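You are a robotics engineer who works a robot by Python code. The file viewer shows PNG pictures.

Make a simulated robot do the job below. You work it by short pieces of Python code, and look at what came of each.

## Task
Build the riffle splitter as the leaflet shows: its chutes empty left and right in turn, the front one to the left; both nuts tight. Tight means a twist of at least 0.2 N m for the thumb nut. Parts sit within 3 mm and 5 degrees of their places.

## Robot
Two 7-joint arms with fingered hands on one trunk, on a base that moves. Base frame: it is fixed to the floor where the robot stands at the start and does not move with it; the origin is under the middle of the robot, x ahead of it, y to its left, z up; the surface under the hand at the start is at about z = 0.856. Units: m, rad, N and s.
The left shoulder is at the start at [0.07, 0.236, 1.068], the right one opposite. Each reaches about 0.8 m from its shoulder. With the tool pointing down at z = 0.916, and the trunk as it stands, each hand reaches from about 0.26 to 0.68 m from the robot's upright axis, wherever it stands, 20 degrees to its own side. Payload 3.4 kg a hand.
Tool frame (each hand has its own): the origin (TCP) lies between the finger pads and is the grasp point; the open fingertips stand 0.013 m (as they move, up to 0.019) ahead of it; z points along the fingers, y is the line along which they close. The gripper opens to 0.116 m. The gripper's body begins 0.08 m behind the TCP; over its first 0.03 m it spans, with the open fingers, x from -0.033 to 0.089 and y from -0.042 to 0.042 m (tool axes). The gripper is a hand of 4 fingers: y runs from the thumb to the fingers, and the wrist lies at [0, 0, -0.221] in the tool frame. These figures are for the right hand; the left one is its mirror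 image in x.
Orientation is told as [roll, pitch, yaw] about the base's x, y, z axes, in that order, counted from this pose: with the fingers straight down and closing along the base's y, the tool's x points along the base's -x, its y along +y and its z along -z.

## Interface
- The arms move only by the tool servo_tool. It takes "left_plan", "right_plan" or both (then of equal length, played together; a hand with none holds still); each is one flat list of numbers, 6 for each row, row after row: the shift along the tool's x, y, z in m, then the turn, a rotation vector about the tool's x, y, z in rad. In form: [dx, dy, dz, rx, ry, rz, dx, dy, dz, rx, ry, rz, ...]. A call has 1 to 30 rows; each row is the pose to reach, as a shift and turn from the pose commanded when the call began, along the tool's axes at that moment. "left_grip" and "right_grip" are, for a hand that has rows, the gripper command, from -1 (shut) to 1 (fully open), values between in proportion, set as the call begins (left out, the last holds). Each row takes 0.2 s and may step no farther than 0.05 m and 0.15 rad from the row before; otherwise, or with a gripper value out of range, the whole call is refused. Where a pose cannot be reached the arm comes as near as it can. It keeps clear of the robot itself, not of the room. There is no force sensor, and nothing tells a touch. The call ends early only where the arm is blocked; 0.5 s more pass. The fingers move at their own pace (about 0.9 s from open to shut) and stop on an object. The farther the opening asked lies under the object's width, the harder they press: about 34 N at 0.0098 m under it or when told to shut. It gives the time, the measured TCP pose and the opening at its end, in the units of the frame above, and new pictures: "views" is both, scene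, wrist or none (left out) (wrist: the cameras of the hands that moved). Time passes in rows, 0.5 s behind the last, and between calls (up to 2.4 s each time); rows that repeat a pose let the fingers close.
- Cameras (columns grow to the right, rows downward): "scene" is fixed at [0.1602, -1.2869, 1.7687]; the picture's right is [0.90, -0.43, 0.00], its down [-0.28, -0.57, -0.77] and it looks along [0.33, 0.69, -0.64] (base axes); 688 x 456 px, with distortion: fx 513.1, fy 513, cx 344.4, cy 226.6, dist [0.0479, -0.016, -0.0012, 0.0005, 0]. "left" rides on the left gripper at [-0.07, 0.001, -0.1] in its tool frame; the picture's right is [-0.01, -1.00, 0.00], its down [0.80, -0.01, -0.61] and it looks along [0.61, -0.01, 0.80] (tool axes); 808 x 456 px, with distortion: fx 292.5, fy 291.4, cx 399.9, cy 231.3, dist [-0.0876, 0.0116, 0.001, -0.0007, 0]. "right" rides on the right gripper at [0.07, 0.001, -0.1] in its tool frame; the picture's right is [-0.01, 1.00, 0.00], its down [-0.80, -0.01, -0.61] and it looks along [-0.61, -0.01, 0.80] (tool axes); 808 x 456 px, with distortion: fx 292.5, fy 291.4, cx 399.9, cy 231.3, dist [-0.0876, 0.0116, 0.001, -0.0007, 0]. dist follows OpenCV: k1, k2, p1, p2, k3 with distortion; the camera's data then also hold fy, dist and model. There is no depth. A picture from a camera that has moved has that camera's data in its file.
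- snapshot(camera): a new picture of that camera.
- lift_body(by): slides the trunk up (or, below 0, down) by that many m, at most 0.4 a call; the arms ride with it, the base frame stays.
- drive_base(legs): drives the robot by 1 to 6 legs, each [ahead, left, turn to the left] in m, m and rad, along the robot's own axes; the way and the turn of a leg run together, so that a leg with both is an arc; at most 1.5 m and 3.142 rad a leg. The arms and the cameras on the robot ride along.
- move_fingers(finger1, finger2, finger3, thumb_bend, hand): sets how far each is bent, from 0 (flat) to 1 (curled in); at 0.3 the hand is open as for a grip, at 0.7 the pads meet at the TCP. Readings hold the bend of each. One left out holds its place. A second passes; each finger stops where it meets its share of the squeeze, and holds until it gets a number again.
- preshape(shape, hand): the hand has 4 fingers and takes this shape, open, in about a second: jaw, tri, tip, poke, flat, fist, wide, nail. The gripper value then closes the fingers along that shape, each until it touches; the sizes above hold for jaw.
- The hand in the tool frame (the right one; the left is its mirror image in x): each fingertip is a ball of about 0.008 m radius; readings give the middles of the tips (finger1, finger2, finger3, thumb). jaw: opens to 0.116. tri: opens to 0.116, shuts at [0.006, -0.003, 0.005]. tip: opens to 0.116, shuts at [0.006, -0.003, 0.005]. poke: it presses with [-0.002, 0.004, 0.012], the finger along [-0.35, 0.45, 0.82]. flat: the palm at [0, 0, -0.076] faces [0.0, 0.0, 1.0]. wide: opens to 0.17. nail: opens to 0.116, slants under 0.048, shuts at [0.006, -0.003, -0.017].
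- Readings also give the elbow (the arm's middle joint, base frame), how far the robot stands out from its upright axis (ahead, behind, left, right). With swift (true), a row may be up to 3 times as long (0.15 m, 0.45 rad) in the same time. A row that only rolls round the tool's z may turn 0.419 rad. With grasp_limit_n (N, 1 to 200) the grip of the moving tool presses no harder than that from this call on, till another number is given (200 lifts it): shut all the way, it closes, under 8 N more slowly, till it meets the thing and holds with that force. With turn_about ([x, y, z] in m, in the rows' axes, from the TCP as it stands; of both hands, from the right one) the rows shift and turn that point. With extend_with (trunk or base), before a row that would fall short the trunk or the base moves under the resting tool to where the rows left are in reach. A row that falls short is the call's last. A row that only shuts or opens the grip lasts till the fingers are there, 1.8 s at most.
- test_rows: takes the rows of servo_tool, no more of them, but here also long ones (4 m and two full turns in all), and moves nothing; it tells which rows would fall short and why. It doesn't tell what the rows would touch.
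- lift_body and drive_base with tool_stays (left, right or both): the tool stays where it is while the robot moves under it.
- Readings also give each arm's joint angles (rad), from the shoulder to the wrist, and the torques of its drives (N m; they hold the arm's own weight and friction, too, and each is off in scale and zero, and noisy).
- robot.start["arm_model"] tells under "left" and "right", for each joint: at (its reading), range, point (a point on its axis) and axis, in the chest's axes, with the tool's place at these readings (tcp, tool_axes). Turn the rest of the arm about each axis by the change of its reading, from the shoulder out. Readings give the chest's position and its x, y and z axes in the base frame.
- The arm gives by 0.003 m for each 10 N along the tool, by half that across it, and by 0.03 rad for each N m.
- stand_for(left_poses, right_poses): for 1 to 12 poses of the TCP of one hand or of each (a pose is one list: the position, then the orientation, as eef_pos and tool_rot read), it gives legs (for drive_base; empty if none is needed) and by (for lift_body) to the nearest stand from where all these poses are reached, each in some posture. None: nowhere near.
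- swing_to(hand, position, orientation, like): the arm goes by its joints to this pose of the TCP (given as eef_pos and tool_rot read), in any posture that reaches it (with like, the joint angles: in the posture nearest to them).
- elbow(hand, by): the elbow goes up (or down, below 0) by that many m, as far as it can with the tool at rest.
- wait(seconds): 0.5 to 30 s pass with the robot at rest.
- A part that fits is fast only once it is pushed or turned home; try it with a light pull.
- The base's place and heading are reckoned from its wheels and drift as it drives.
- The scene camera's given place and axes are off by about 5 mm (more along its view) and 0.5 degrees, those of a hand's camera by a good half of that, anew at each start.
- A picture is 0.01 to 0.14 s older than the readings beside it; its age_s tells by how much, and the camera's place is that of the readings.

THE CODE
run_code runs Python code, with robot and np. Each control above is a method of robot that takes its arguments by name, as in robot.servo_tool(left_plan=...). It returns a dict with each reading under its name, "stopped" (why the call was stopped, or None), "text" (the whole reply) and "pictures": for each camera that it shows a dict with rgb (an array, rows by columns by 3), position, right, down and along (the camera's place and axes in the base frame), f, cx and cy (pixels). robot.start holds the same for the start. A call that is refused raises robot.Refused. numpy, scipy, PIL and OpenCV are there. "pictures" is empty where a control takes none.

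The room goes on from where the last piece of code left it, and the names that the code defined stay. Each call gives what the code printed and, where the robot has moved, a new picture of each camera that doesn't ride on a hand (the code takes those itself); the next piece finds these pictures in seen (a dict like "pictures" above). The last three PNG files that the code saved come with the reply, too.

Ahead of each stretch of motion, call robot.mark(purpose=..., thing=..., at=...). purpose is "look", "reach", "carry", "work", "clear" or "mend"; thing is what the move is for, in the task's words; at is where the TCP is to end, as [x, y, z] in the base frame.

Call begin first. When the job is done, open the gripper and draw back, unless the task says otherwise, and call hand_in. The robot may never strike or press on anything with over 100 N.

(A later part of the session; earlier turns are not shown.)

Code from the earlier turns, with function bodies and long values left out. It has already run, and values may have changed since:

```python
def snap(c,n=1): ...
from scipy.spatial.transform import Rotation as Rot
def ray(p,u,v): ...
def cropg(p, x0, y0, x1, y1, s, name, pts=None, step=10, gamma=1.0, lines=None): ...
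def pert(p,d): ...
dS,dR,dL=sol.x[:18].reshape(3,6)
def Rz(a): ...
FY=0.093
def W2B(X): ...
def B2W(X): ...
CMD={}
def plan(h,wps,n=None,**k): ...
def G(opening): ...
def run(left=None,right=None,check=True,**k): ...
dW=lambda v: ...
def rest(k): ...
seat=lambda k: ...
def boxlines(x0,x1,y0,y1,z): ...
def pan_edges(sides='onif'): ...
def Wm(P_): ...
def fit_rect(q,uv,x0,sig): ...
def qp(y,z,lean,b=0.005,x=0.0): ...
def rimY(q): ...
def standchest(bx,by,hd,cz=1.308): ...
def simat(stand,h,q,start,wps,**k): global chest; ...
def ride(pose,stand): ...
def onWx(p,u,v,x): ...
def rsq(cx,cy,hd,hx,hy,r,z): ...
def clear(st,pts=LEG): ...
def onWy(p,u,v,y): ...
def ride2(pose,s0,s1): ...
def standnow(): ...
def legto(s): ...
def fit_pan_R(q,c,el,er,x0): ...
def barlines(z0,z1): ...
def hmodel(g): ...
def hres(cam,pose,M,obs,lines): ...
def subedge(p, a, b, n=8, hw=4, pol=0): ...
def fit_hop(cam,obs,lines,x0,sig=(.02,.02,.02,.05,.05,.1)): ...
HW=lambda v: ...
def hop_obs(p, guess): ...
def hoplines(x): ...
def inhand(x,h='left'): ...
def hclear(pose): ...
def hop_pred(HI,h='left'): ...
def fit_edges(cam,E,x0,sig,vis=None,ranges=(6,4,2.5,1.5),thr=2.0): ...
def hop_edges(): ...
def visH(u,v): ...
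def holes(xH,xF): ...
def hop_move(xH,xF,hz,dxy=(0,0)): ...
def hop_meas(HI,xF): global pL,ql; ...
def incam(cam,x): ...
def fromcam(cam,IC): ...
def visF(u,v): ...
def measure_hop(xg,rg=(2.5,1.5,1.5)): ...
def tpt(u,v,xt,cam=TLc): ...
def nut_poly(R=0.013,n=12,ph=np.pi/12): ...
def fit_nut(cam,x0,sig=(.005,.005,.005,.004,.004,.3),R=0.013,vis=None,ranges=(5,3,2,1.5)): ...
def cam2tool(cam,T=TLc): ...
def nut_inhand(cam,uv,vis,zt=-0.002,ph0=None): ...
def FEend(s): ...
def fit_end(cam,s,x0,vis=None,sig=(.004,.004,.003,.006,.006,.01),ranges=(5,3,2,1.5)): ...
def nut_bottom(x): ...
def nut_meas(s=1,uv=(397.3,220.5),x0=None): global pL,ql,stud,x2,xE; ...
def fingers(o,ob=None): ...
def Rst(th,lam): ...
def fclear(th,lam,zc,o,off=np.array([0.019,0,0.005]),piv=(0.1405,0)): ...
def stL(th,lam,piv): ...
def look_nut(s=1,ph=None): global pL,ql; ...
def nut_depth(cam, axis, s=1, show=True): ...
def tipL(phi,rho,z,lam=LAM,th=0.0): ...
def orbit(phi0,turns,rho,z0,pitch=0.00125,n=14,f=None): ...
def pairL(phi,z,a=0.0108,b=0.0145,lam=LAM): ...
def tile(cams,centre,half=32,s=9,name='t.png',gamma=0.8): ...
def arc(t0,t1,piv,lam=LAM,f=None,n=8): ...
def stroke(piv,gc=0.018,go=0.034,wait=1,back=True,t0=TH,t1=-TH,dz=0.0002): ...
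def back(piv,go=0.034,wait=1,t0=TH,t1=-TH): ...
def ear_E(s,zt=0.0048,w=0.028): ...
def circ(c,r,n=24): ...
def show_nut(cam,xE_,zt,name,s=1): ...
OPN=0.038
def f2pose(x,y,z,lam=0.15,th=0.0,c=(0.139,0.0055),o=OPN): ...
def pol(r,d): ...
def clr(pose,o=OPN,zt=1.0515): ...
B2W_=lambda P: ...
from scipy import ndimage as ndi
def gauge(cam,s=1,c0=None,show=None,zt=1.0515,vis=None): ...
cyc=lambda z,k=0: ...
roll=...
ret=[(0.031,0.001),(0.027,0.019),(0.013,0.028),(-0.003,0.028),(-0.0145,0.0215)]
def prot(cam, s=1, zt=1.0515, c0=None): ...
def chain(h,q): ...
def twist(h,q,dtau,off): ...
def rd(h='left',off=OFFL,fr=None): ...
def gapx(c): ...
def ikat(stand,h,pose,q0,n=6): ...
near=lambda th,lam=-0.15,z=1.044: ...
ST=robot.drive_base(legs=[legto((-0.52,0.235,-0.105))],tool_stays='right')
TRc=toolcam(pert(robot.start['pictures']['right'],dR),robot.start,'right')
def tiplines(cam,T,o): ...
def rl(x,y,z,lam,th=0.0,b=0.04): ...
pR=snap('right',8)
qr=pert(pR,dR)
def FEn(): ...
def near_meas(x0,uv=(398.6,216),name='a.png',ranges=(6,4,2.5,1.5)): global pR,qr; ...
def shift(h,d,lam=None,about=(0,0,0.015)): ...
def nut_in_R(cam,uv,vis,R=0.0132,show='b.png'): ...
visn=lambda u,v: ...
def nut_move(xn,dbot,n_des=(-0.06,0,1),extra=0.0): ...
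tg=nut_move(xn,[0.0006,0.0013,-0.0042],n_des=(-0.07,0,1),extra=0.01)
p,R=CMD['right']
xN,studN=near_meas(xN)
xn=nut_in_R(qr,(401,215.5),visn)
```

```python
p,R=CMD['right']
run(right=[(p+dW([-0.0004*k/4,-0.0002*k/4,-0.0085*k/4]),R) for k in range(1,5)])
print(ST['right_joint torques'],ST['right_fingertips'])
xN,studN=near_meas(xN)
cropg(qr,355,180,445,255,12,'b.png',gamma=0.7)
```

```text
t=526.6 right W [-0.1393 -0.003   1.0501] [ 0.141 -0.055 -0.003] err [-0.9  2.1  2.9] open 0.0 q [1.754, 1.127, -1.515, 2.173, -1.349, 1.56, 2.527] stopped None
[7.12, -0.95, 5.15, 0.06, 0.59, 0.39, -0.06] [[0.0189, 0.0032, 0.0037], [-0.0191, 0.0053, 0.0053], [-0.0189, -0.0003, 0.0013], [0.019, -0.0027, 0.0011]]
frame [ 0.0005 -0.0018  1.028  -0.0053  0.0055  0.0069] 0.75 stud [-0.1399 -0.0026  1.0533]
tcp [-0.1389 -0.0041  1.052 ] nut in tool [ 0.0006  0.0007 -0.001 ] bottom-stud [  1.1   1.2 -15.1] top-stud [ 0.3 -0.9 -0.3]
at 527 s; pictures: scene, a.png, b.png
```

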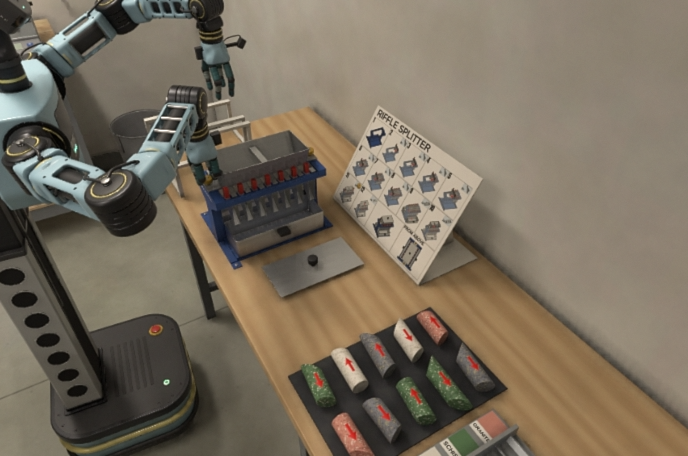

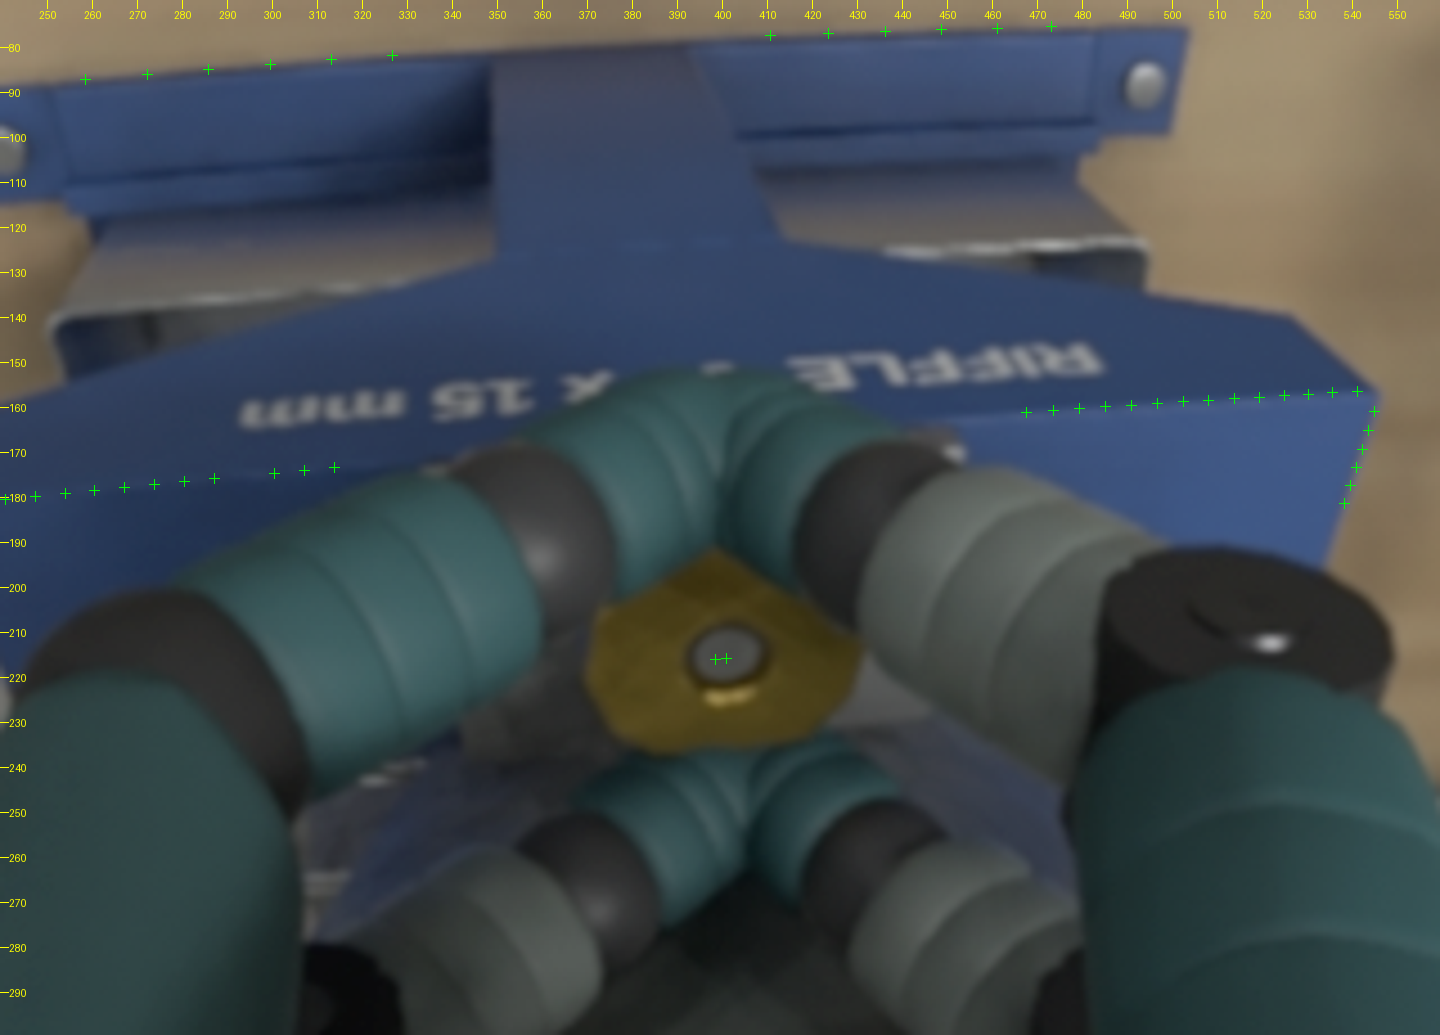

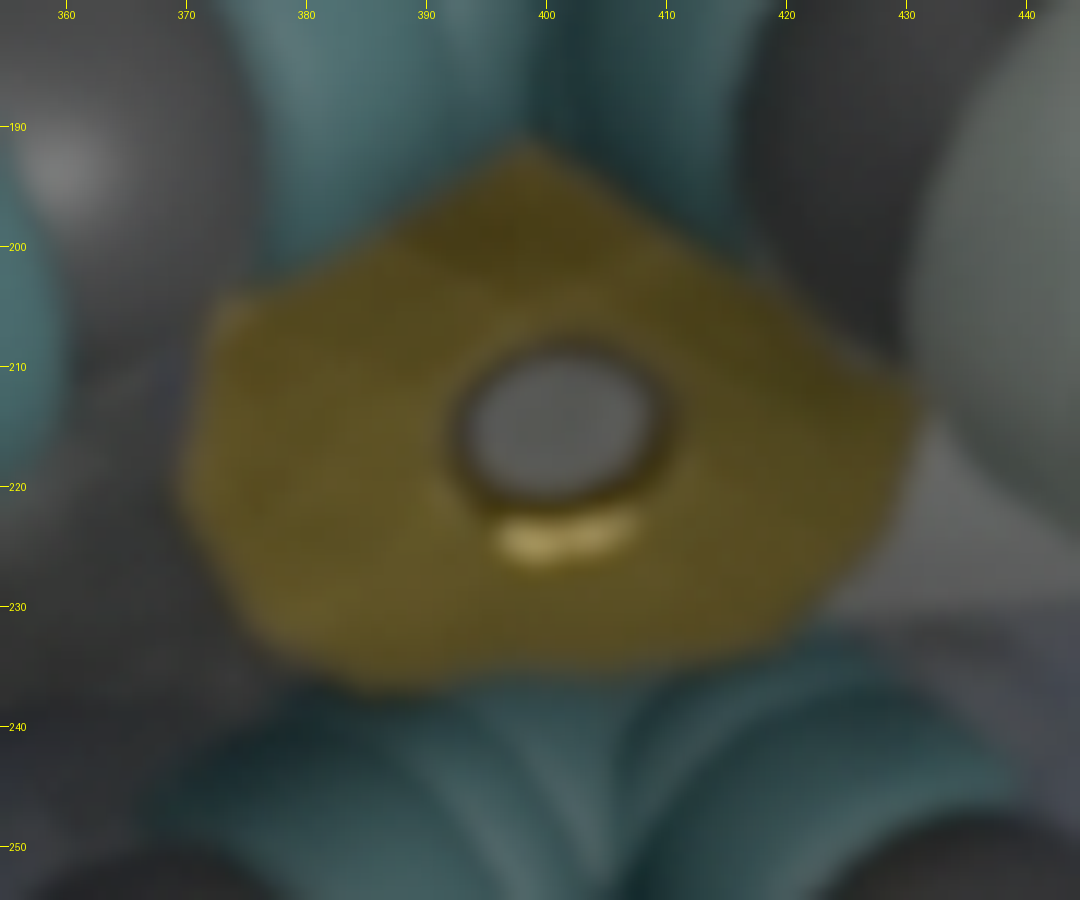

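```python
CR_=np.array([-0.1393,-0.0037]); OFFR=np.array([-0.019,0,0.005])
def f3pose(x,y,z,lam=-0.15,o=OPN):
    R=Rz(FY)@Rst(0,lam); off=np.array([-0.019,-(o/2+0.008),0.005])
    return (W2B([CR_[0]-x,CR_[1]-y,z])-R@off,R)
cycR=lambda z,k=0:[f3pose(x,y,z) for x,y in (roll+ret)[k:]]
st0=f3pose(*ret[-1],1.0441)
robot.mark(purpose='work',thing='thumb nut',at=[float(v) for v in st0[0]])
run(right=[CMD['right']]+plan('right',[st0],n=3),right_grip=G(OPN))
def look_R():
    global pR,qr
    pR=snap('right',6); qr=pert(pR,dR); Pt,Rt=cam2tool(qr,TRc)
    print('pair mid',B2W(Pt+Rt@OFFR).round(4),'tips',ST['right_fingertips'],'tq',ST['right_joint torques'][4:])
    cropg(qr,305,150,495,310,6,'r.png',step=10,gamma=0.8)
look_R(); qr_a=qr
```

```text
t=528.6 right W [-0.1464  0.0029  1.0485] [ 0.003 -0.152  0.006] err [-2.   1.1  2.3] open 0.0397 q [1.787, 1.07, -1.534, 2.278, -1.482, 1.606, 2.674] stopped None
pair mid [-0.1232  0.0036  1.0476] tips [[0.0189, 0.0285, 0.0049], [-0.0188, 0.0282, 0.004], [-0.0189, -0.0281, 0.0049], [0.019, -0.0275, 0.0038]] tq [-0.01, -0.02, -0.03]
at 529 s; pictures: scene, r.png
```

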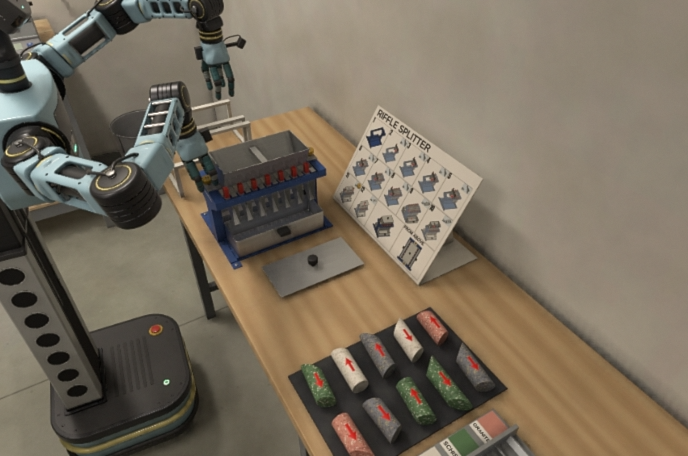

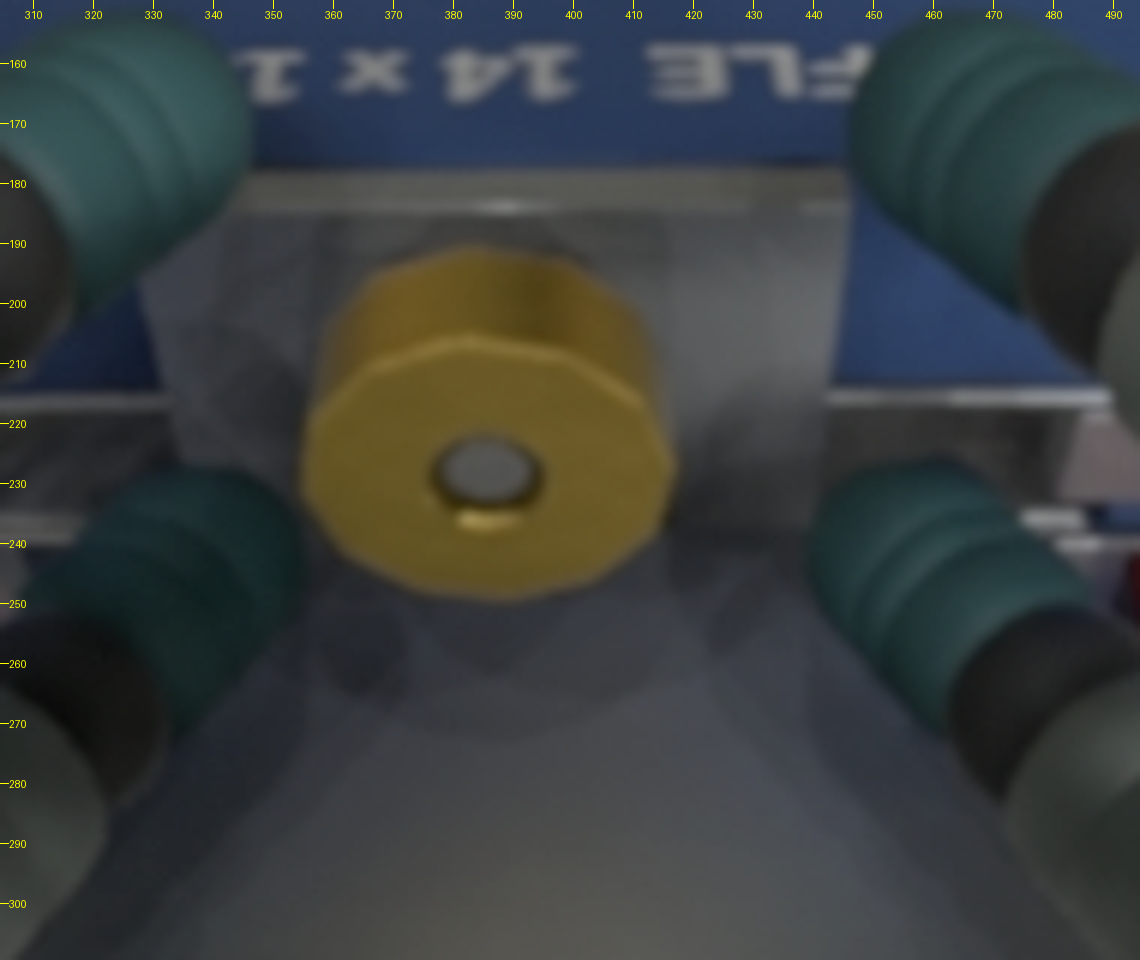

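```python
def protR(cam):
    A=cam['avg']; Yn=((A[...,0]+A[...,1])/2-A[...,2])/(A.sum(2)/3+5)
    m=Yn[180:275,335:440]>0.45; lab,n=ndi.label(m); k=ndi.binary_fill_holes(lab==np.bincount(lab[m]).argmax())
    cy,cx=ndi.center_of_mass(k); uc=335+cx; vc=180+cy
    col=A[:,int(uc)-20:int(uc)+21].mean(1); b=col[:,2]-col[:,0]
    v0=int(vc)-50; seg=b[v0:int(vc)-22]; i=np.argmin(np.diff(seg)); w=-np.diff(seg)[i-1:i+2]; ve=v0+i+0.5+(w[2]-w[0])/w.sum()
    print('nut blob',round(uc,1),round(vc,2),'area',k.sum(),'ear edge',round(ve,2),'diff',round(vc-ve,2)); return vc-ve
protR(qr_a)
d=ray(qr,386,228.6); nc=B2W(qr['position']+d*(1.0535-qr['position'][2])/d[2]); Pt,Rt=cam2tool(qr,TRc); pm=B2W(Pt+Rt@OFFR); print(nc.round(4),(pm-nc).round(4))
corr=np.clip(np.array([0.0146,0.0064])-(pm-nc)[:2],-0.002,0.002); print(corr); CR_=CR_+corr
run(right=cycR(1.0441)+cycR(1.0438))
look_R(); qr_b=qr; protR(qr)
```

```text
nut blob 385.8 220.81 area 2787 ear edge 177.49 diff 43.32
[-0.139  -0.0012  1.0535] [ 0.0157  0.0047 -0.0059]
[-0.0011  0.0017]
t=535.1 right W [-0.1454  0.0066  1.0477] [ 0.004 -0.148  0.001] err [0.  3.1 1.8] open 0.0392 q [1.766, 1.065, -1.524, 2.283, -1.492, 1.606, 2.688] stopped None
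pair mid [-0.1245  0.0055  1.0477] tips [[0.0189, 0.0285, 0.0049], [-0.0188, 0.0282, 0.004], [-0.0185, -0.027, 0.0049], [0.019, -0.0275, 0.0038]] tq [-0.16, -0.06, -0.01]
nut blob 380.5 223.92 area 2773 ear edge 181.38 diff 42.53
at 535 s; pictures: scene, r.png
```

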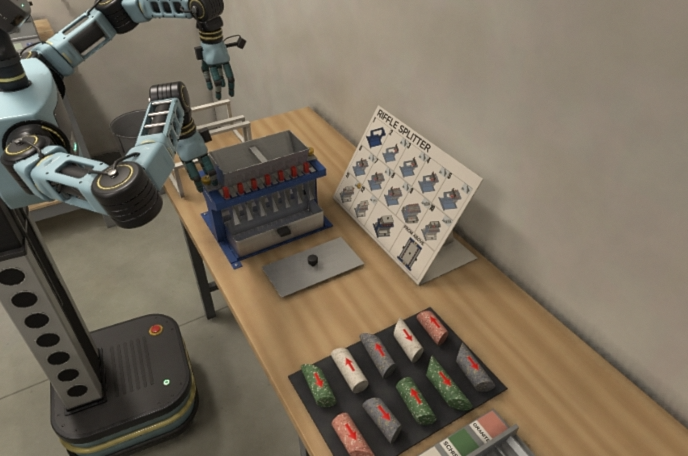

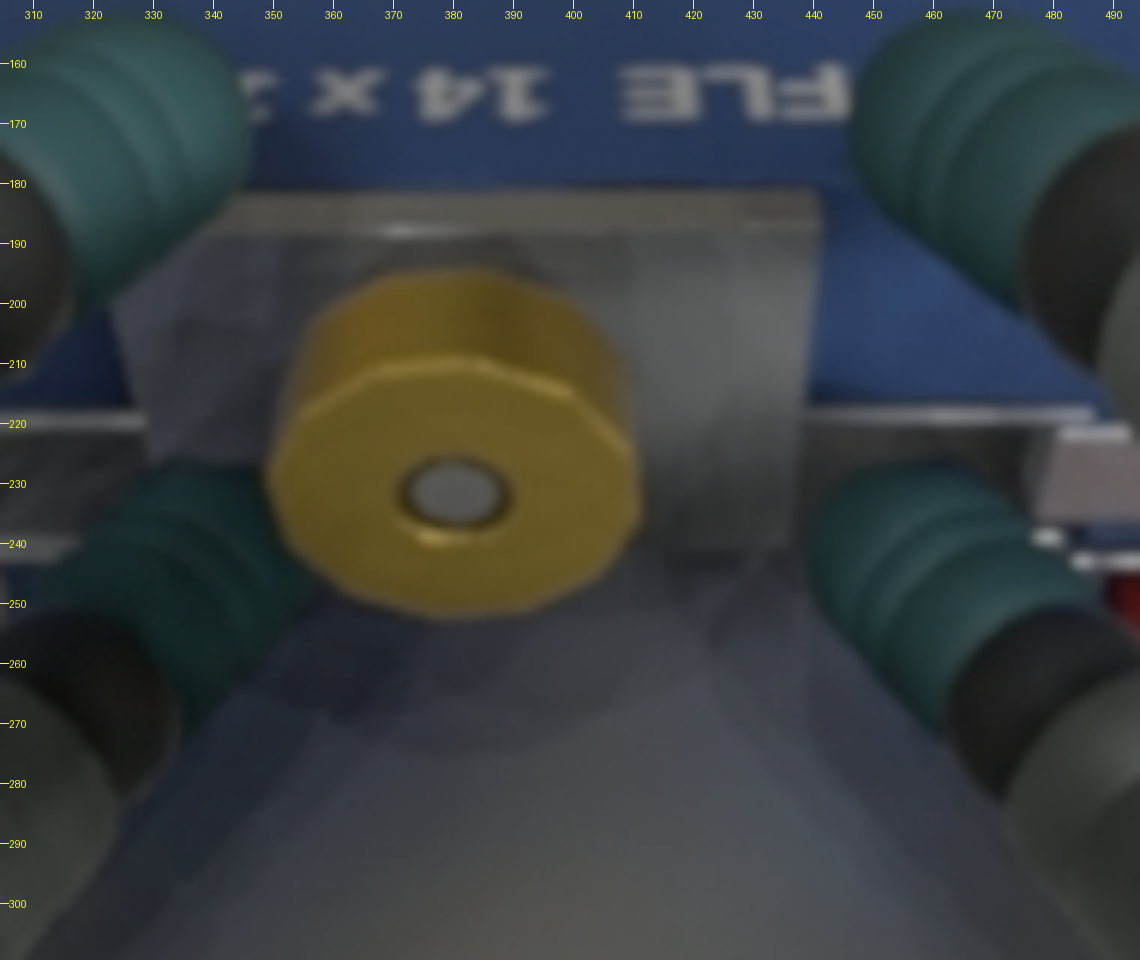

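```python
roll=[pol(0.0168,125),pol(0.0145,107),pol(0.014,86),pol(0.0137,65),pol(0.0137,44),pol(0.0138,23),pol(0.0138,2),pol(0.0142,-19),pol(0.0168,-38),pol(0.027,-30)]
ret=[(0.032,0.002),(0.028,0.020),(0.013,0.0295),(-0.003,0.0292),(-0.0145,0.0222)]
run(right=cycR(1.0435)+cycR(1.0432))
look_R(); qr_c=qr; protR(qr)
run(right=cycR(1.0429)+cycR(1.0426))
look_R(); qr_d=qr; protR(qr)
```

```text
t=541.7 right W [-0.147   0.0054  1.0465] [ 0.004 -0.15   0.001] err [-1.5  2.6  1.2] open 0.0396 q [1.766, 1.068, -1.524, 2.286, -1.492, 1.607, 2.686] stopped None
pair mid [-0.1256  0.0046  1.046 ] tips [[0.0189, 0.0285, 0.0049], [-0.0188, 0.0282, 0.004], [-0.0185, -0.027, 0.0049], [0.019, -0.0275, 0.0038]] tq [-0.08, -0.01, -0.02]
nut blob 382.9 224.87 area 2743 ear edge 183.43 diff 41.44
t=548.4 right W [-0.1466  0.0072  1.0445] [ 0.004 -0.15   0.001] err [-1.1  4.4 -0.2] open 0.0396 q [1.754, 1.066, -1.518, 2.288, -1.503, 1.606, 2.69] stopped None
pair mid [-0.125   0.0047  1.0467] tips [[0.0189, 0.0285, 0.0049], [-0.0188, 0.0282, 0.004], [-0.0185, -0.027, 0.0049], [0.019, -0.0275, 0.0038]] tq [-0.13, -0.08, -0.03]
nut blob 381.1 224.66 area 2748 ear edge 183.53 diff 41.13
at 548 s; pictures: scene, r.png
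```

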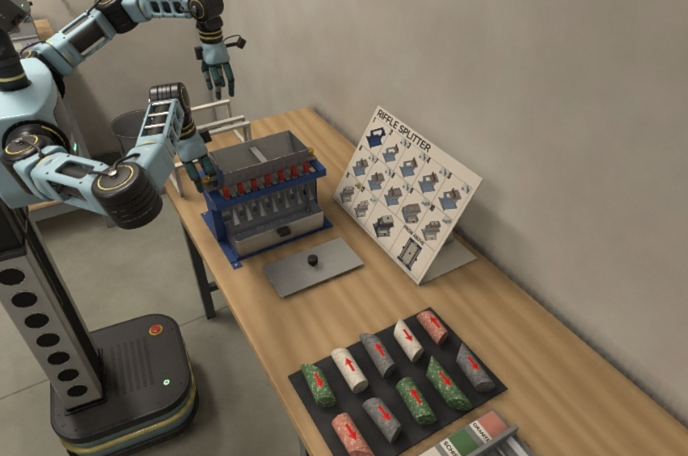

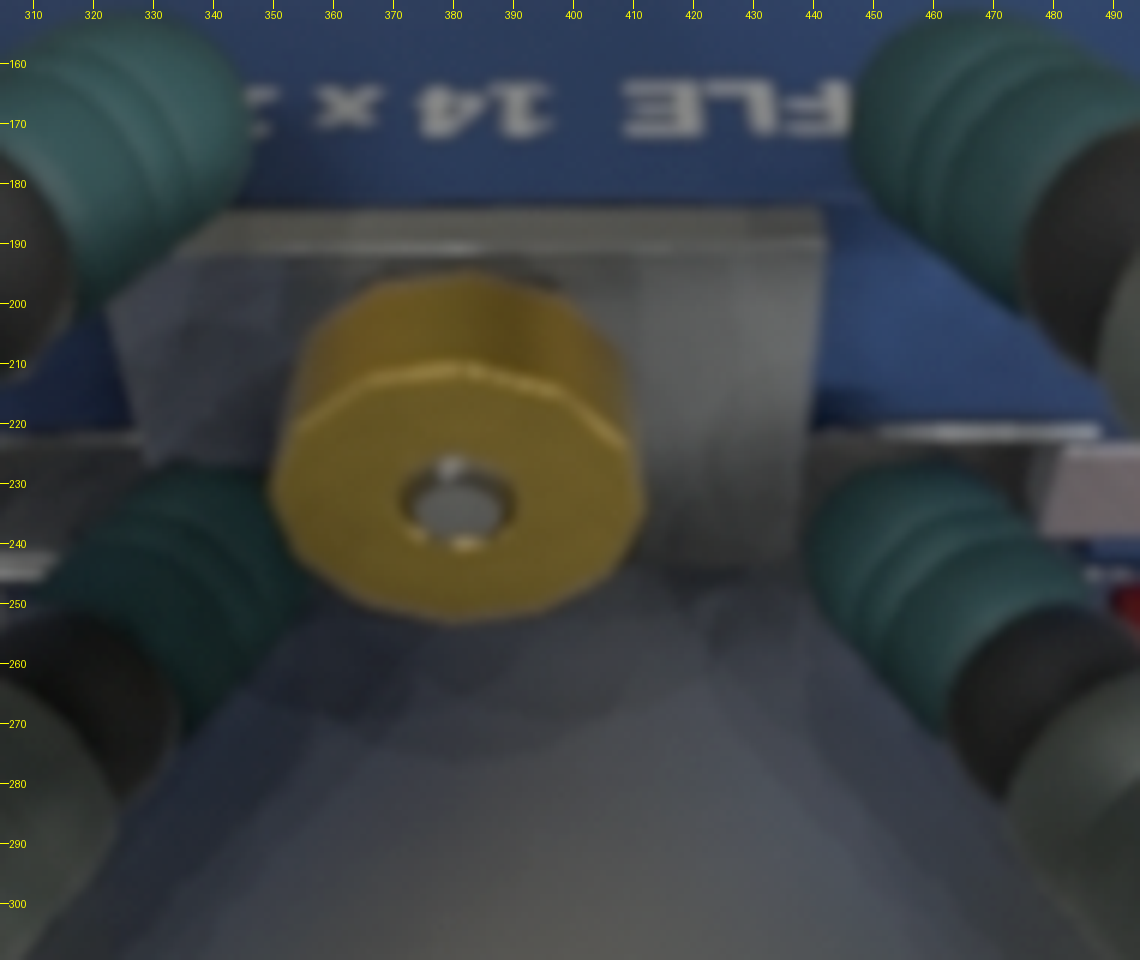

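```python
freeR=np.array([-0.08,-0.04,-0.03])
C=cycR(1.0426); QQ=[]
for a,b in((0,2),(2,4),(4,6),(6,8)):
    run(right=C[a:b],quiet=True); look_R(); QQ.append(qr)
    Pt,Rt=cam2tool(qr,TRc); ball=B2W(Pt+Rt@np.array(ST['right_fingertips'][2])); rel=nc[:2]-ball[:2]
    F=twist('right',ST['right_joint angles'],np.array(ST['right_joint torques'][4:])-freeR,[-0.019,-0.02,0.005])
    print('   cmd',np.round(roll[b-1],4),'ball rel',rel.round(4),'r',np.hypot(*rel).round(4),'ang',np.degrees(np.arctan2(rel[1],rel[0])).round(0),'z',ball[2].round(4),'F',F)
tile(QQ,[nc[0],nc[1],1.047],half=36,s=6)
```

```text
pair mid [-0.1344  0.0124  1.0459] tips [[0.0189, 0.0285, 0.0049], [-0.0188, 0.0282, 0.004], [-0.0194, -0.0322, 0.0053], [0.019, -0.0275, 0.0038]] tq [0.64, -0.48, -0.09]
   cmd [-0.0042  0.0139] ball rel [-0.005   0.0186] r 0.0193 ang 105.0 z 1.0456 F [2.151 3.003 0.047]
pair mid [-0.1466  0.0123  1.0453] tips [[0.0189, 0.0285, 0.0049], [-0.0188, 0.0282, 0.004], [-0.019, -0.0282, 0.005], [0.019, -0.0275, 0.0038]] tq [0.34, -1.3, -0.16]
   cmd [0.0058 0.0124] ball rel [0.0078 0.0147] r 0.0167 ang 62.0 z 1.0452 F [-0.354  5.84   0.012]
pair mid [-0.1557  0.0202  1.0457] tips [[0.0189, 0.0285, 0.0049], [-0.0188, 0.0282, 0.004], [-0.019, -0.0179, 0.0031], [0.019, -0.0275, 0.0038]] tq [-0.95, -0.7, -0.24]
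   cmd [0.0127 0.0054] ball rel [ 0.0171 -0.0035] r 0.0174 ang -12.0 z 1.0476 F [-4.634  1.389  0.092]
pair mid [-0.1555  0.0319  1.0461] tips [[0.0189, 0.0285, 0.0049], [-0.0188, 0.0282, 0.004], [-0.0191, -0.0279, 0.0059], [0.019, -0.0275, 0.0038]] tq [-0.96, -0.36, -0.19]
   cmd [ 0.0134 -0.0046] ball rel [ 0.0164 -0.0052] r 0.0172 ang -18.0 z 1.0452 F [-4.163  0.126  0.075]
368 238
371 256
357 266
335 265
at 552 s; pictures: scene, r.png, t.png
```

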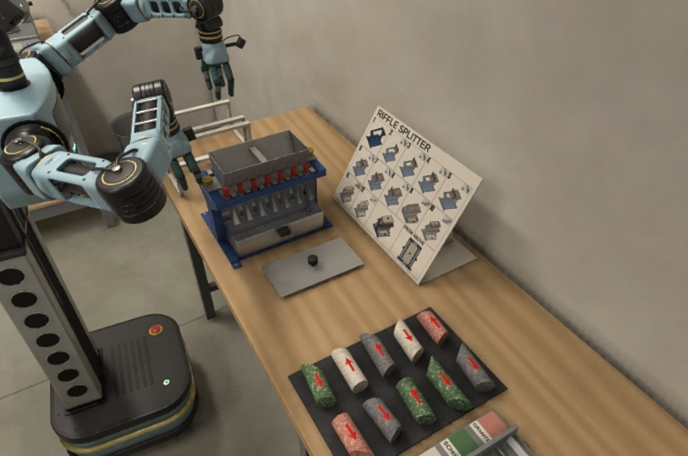

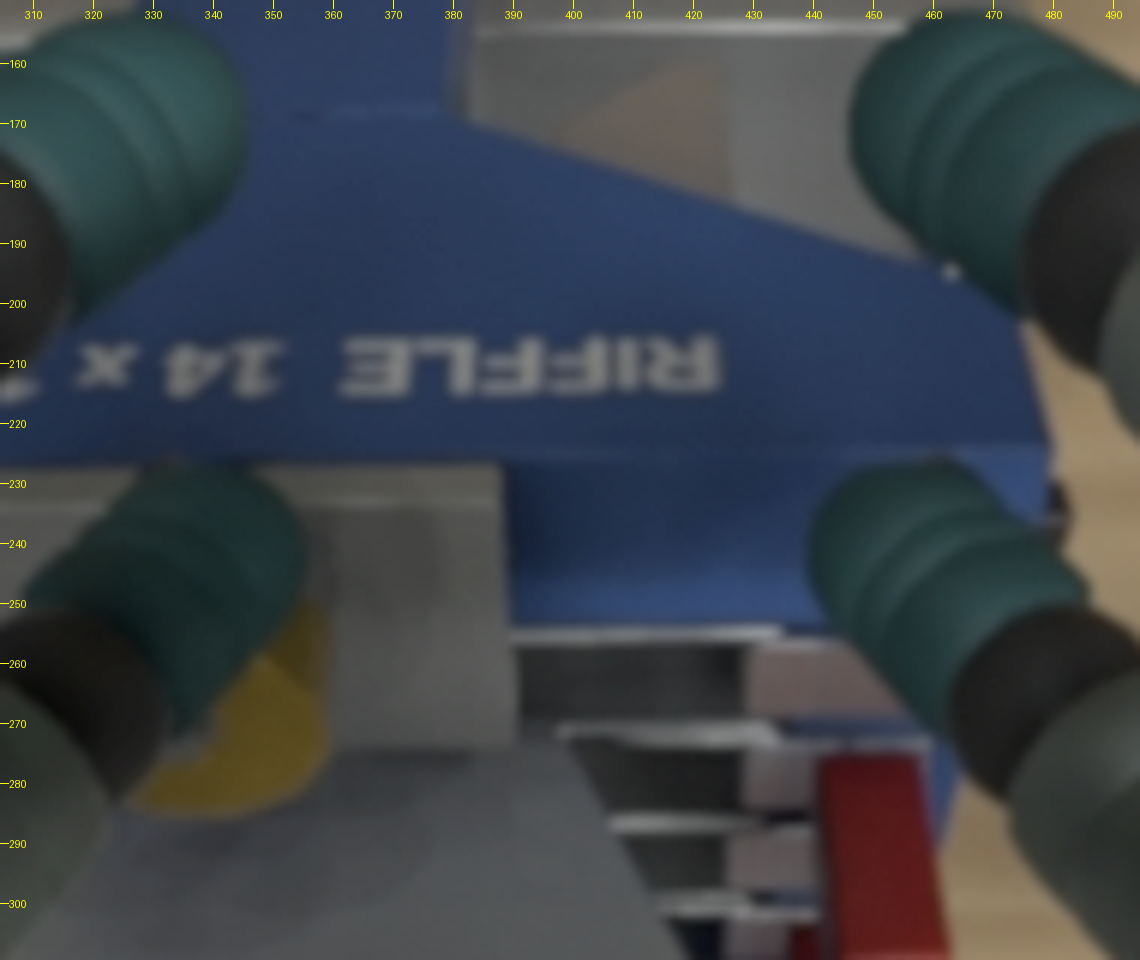

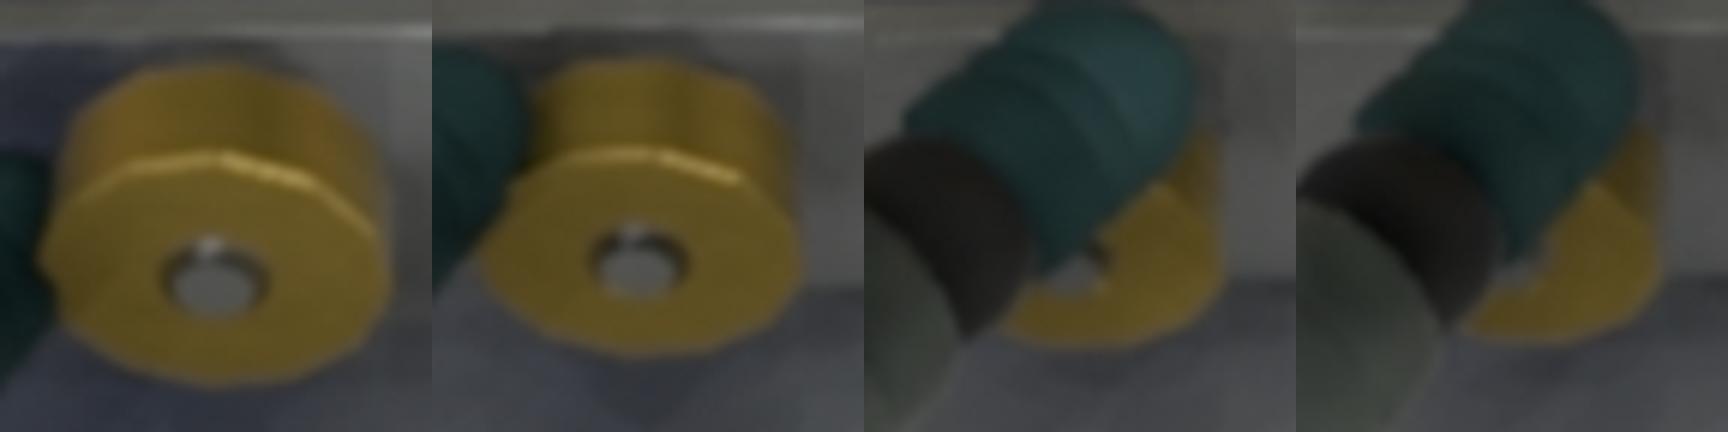

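```python
tail=C[8:]
roll=[pol(0.016,126),pol(0.0125,108),pol(0.0115,86),pol(0.011,64),pol(0.0105,42),pol(0.0105,20),pol(0.0105,-2),pol(0.011,-24),pol(0.0145,-42),pol(0.027,-30)]
run(right=tail+cycR(1.0424))
look_R(); qr_e=qr; protR(qr)
run(right=cycR(1.0422)+cycR(1.042))
look_R(); qr_f=qr; protR(qr)
```

```text
t=557.2 right W [-0.1461  0.0051  1.0451] [ 0.001 -0.146  0.002] err [-0.6  2.3  0.6] open 0.0398 q [1.768, 1.07, -1.524, 2.285, -1.489, 1.607, 2.683] stopped None
pair mid [-0.1262  0.0047  1.0466] tips [[0.0189, 0.0285, 0.0049], [-0.0188, 0.0282, 0.004], [-0.0193, -0.0267, 0.0039], [0.019, -0.0275, 0.0038]] tq [-0.11, -0.06, 0.04]
nut blob 384.3 222.34 area 2747 ear edge 183.39 diff 38.95
t=563.7 right W [-0.1464  0.0053  1.0441] [ 0.002 -0.15   0.001] err [-0.9  2.6 -0. ] open 0.0392 q [1.749, 1.068, -1.517, 2.29, -1.504, 1.604, 2.69] stopped None
pair mid [-0.1272  0.0048  1.0432] tips [[0.0189, 0.0285, 0.0049], [-0.0188, 0.0282, 0.004], [-0.0193, -0.0267, 0.0039], [0.019, -0.0275, 0.0038]] tq [-0.16, -0.03, -0.01]
nut blob 382.1 224.27 area 2756 ear edge 185.62 diff 38.64
at 564 s; pictures: scene, r.png
```

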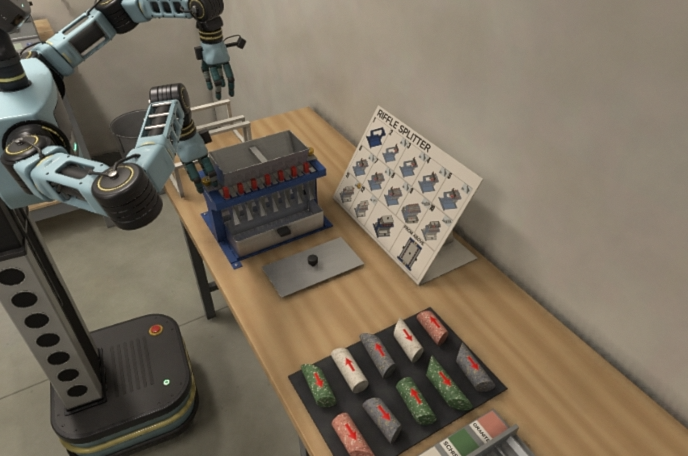

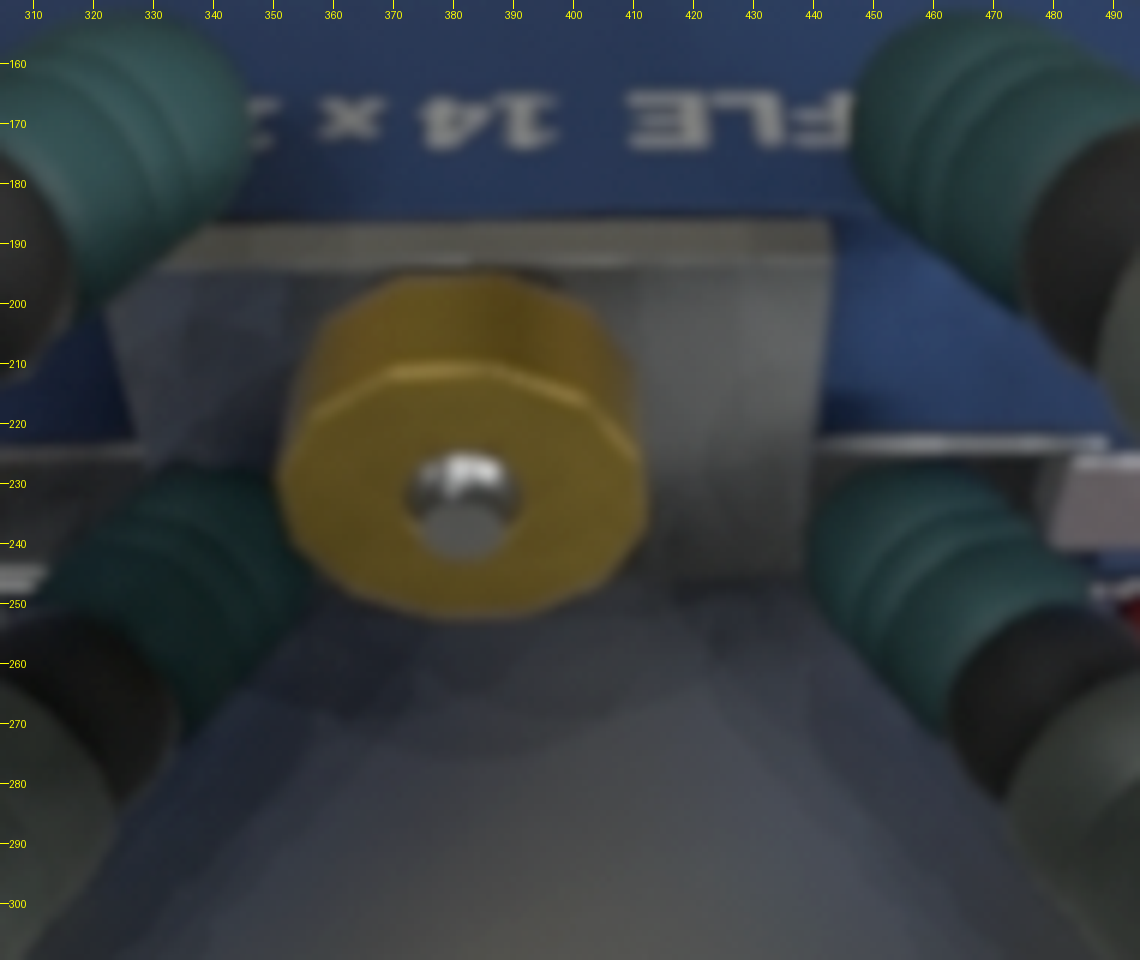

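```python
run(right=cycR(1.0418)+cycR(1.0416))
look_R(); qr_g=qr; protR(qr)
tile([qr_e,qr_f,qr_g],[nc[0],nc[1],1.044],half=38,s=7)
```

```text
t=570.3 right W [-0.1447  0.0058  1.0442] [ 0.002 -0.15   0.001] err [0.8 3.  0.5] open 0.0389 q [1.763, 1.063, -1.52, 2.281, -1.494, 1.607, 2.686] stopped None
pair mid [-0.1251  0.0064  1.0447] tips [[0.0189, 0.0285, 0.0049], [-0.0188, 0.0282, 0.004], [-0.019, -0.0259, 0.0054], [0.019, -0.0275, 0.0038]] tq [-0.14, -0.06, 0.01]
nut blob 381.0 219.22 area 2760 ear edge 182.49 diff 36.72
384 220
384 227
380 221
at 570 s; pictures: scene, r.png, t.png
```

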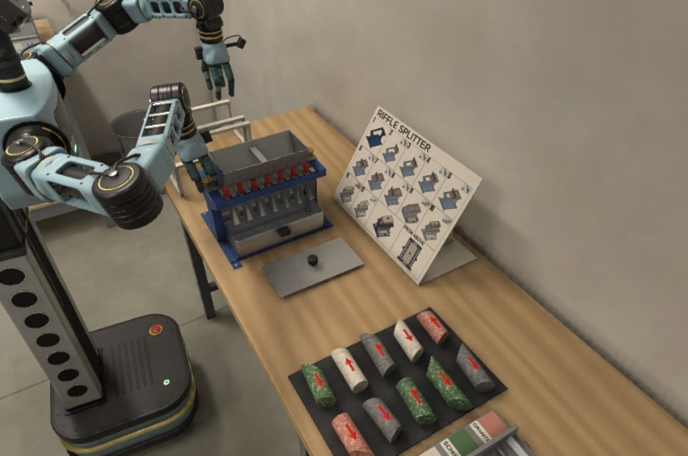

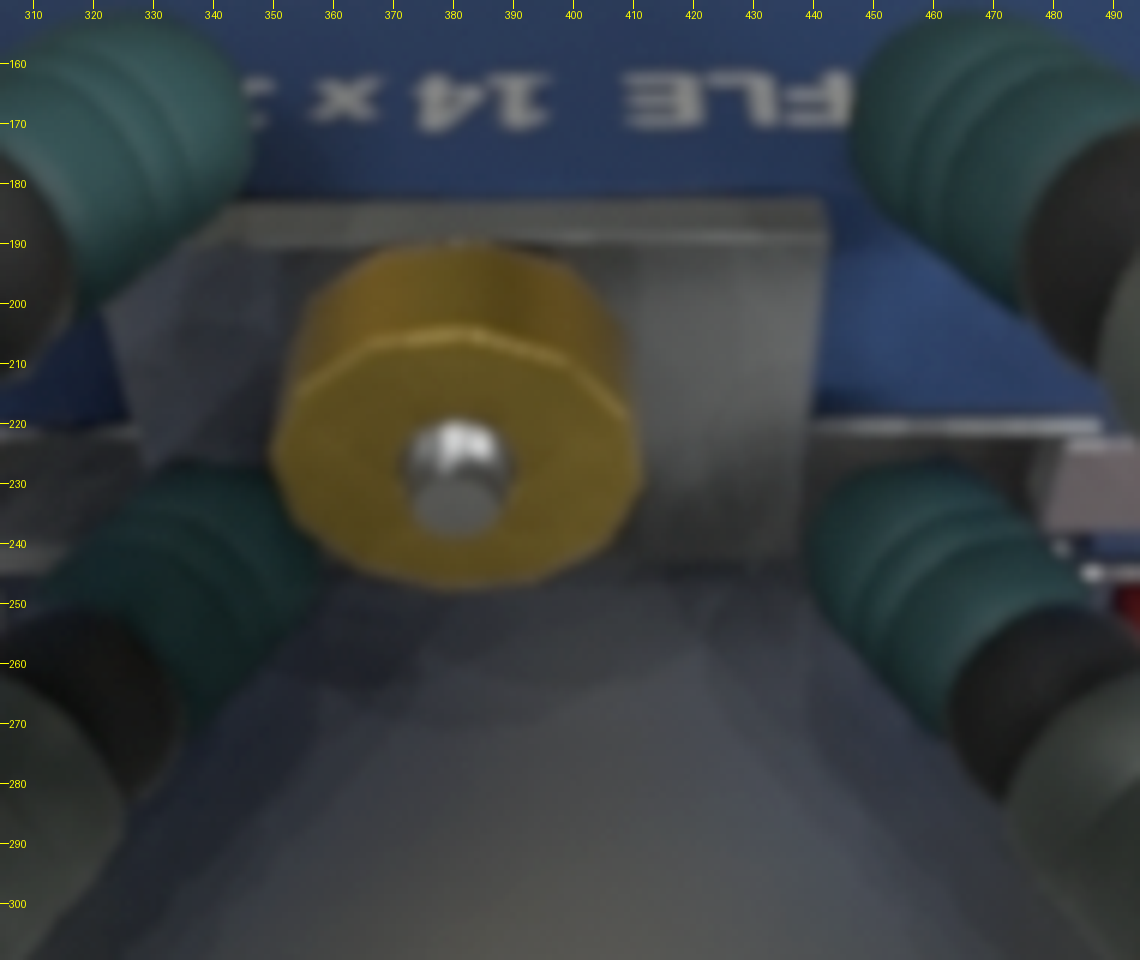

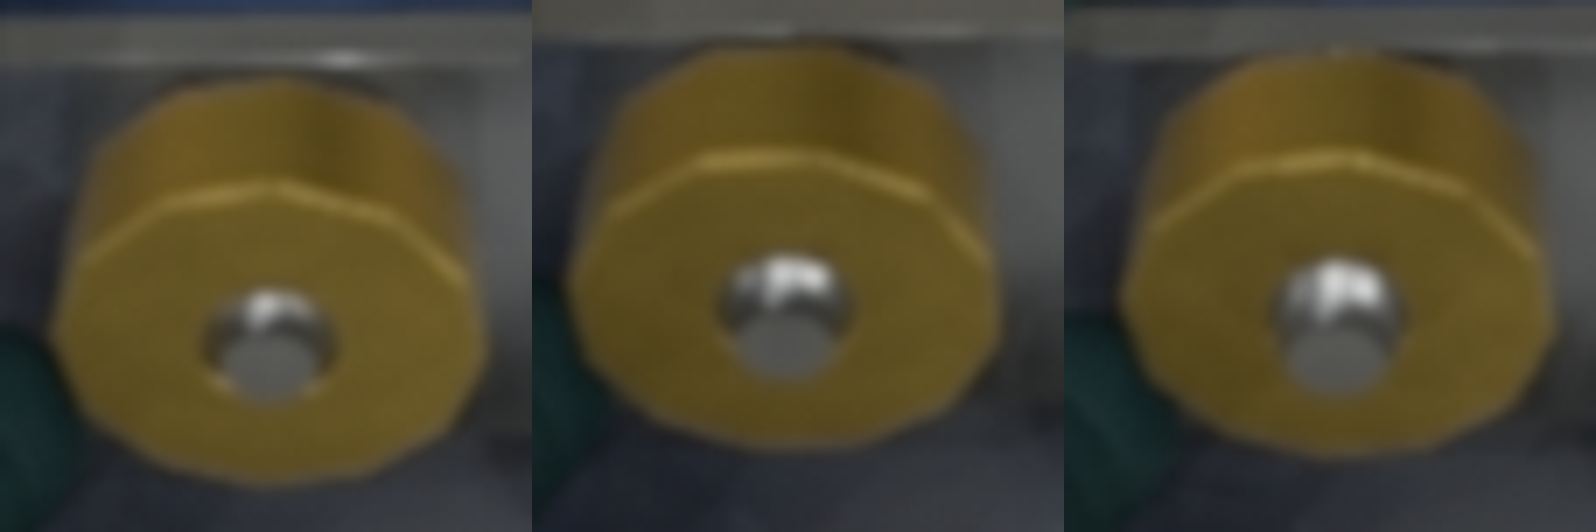

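```python
def stR(th,lam,piv):
    R=Rz(FY)@Rst(th,lam); return (W2B(piv)-R@OFFR,R,0.002)
PIVR=np.array([-0.139,-0.0033,1.0407])
robot.mark(purpose='reach',thing='thumb nut',at=[float(v) for v in stR(0.4,-0.15,PIVR)[0]])
run(right=plan('right',[stR(0.40,-0.15,PIVR)],n=4))
look_R(); qr_h=qr
Pt,Rt=cam2tool(qr,TRc)
x,sc,e,pts=fit_nut(qr,np.r_[nc[:2],1.0485,0,0,0.2],sig=(.004,.004,.0005,.002,.002,.3),R=0.0132,ranges=(6,4,2,1.5)); print(x.round(4),round(sc,2),'in tool',(Rt.T@(W2B(x[:3]-[0,0,0.005])-Pt)).round(4))
cropg(qr,305,150,495,310,6,'r.png',step=10,gamma=0.8,pts=pts,lines=tiplines(qr,TRc,0.039))
```

```text
t=571.6 right W [-0.1573 -0.0092  1.0429] [ 0.005 -0.153  0.394] err [-0.3  1.7  0.1] open 0.0389 q [1.728, 1.183, -1.484, 2.321, -1.457, 1.574, 2.218] stopped None
pair mid [-0.1381 -0.0017  1.0448] tips [[0.0189, 0.0285, 0.0049], [-0.0188, 0.0282, 0.004], [-0.0197, -0.0271, 0.005], [0.019, -0.0275, 0.0038]] tq [-0.04, 0.07, -0.06]
[-0.139  -0.0023  1.0497  0.0004 -0.0008  0.1882] 0.7 in tool [-0.0179 -0.0002  0.0049]
at 572 s; pictures: scene, r.png
```

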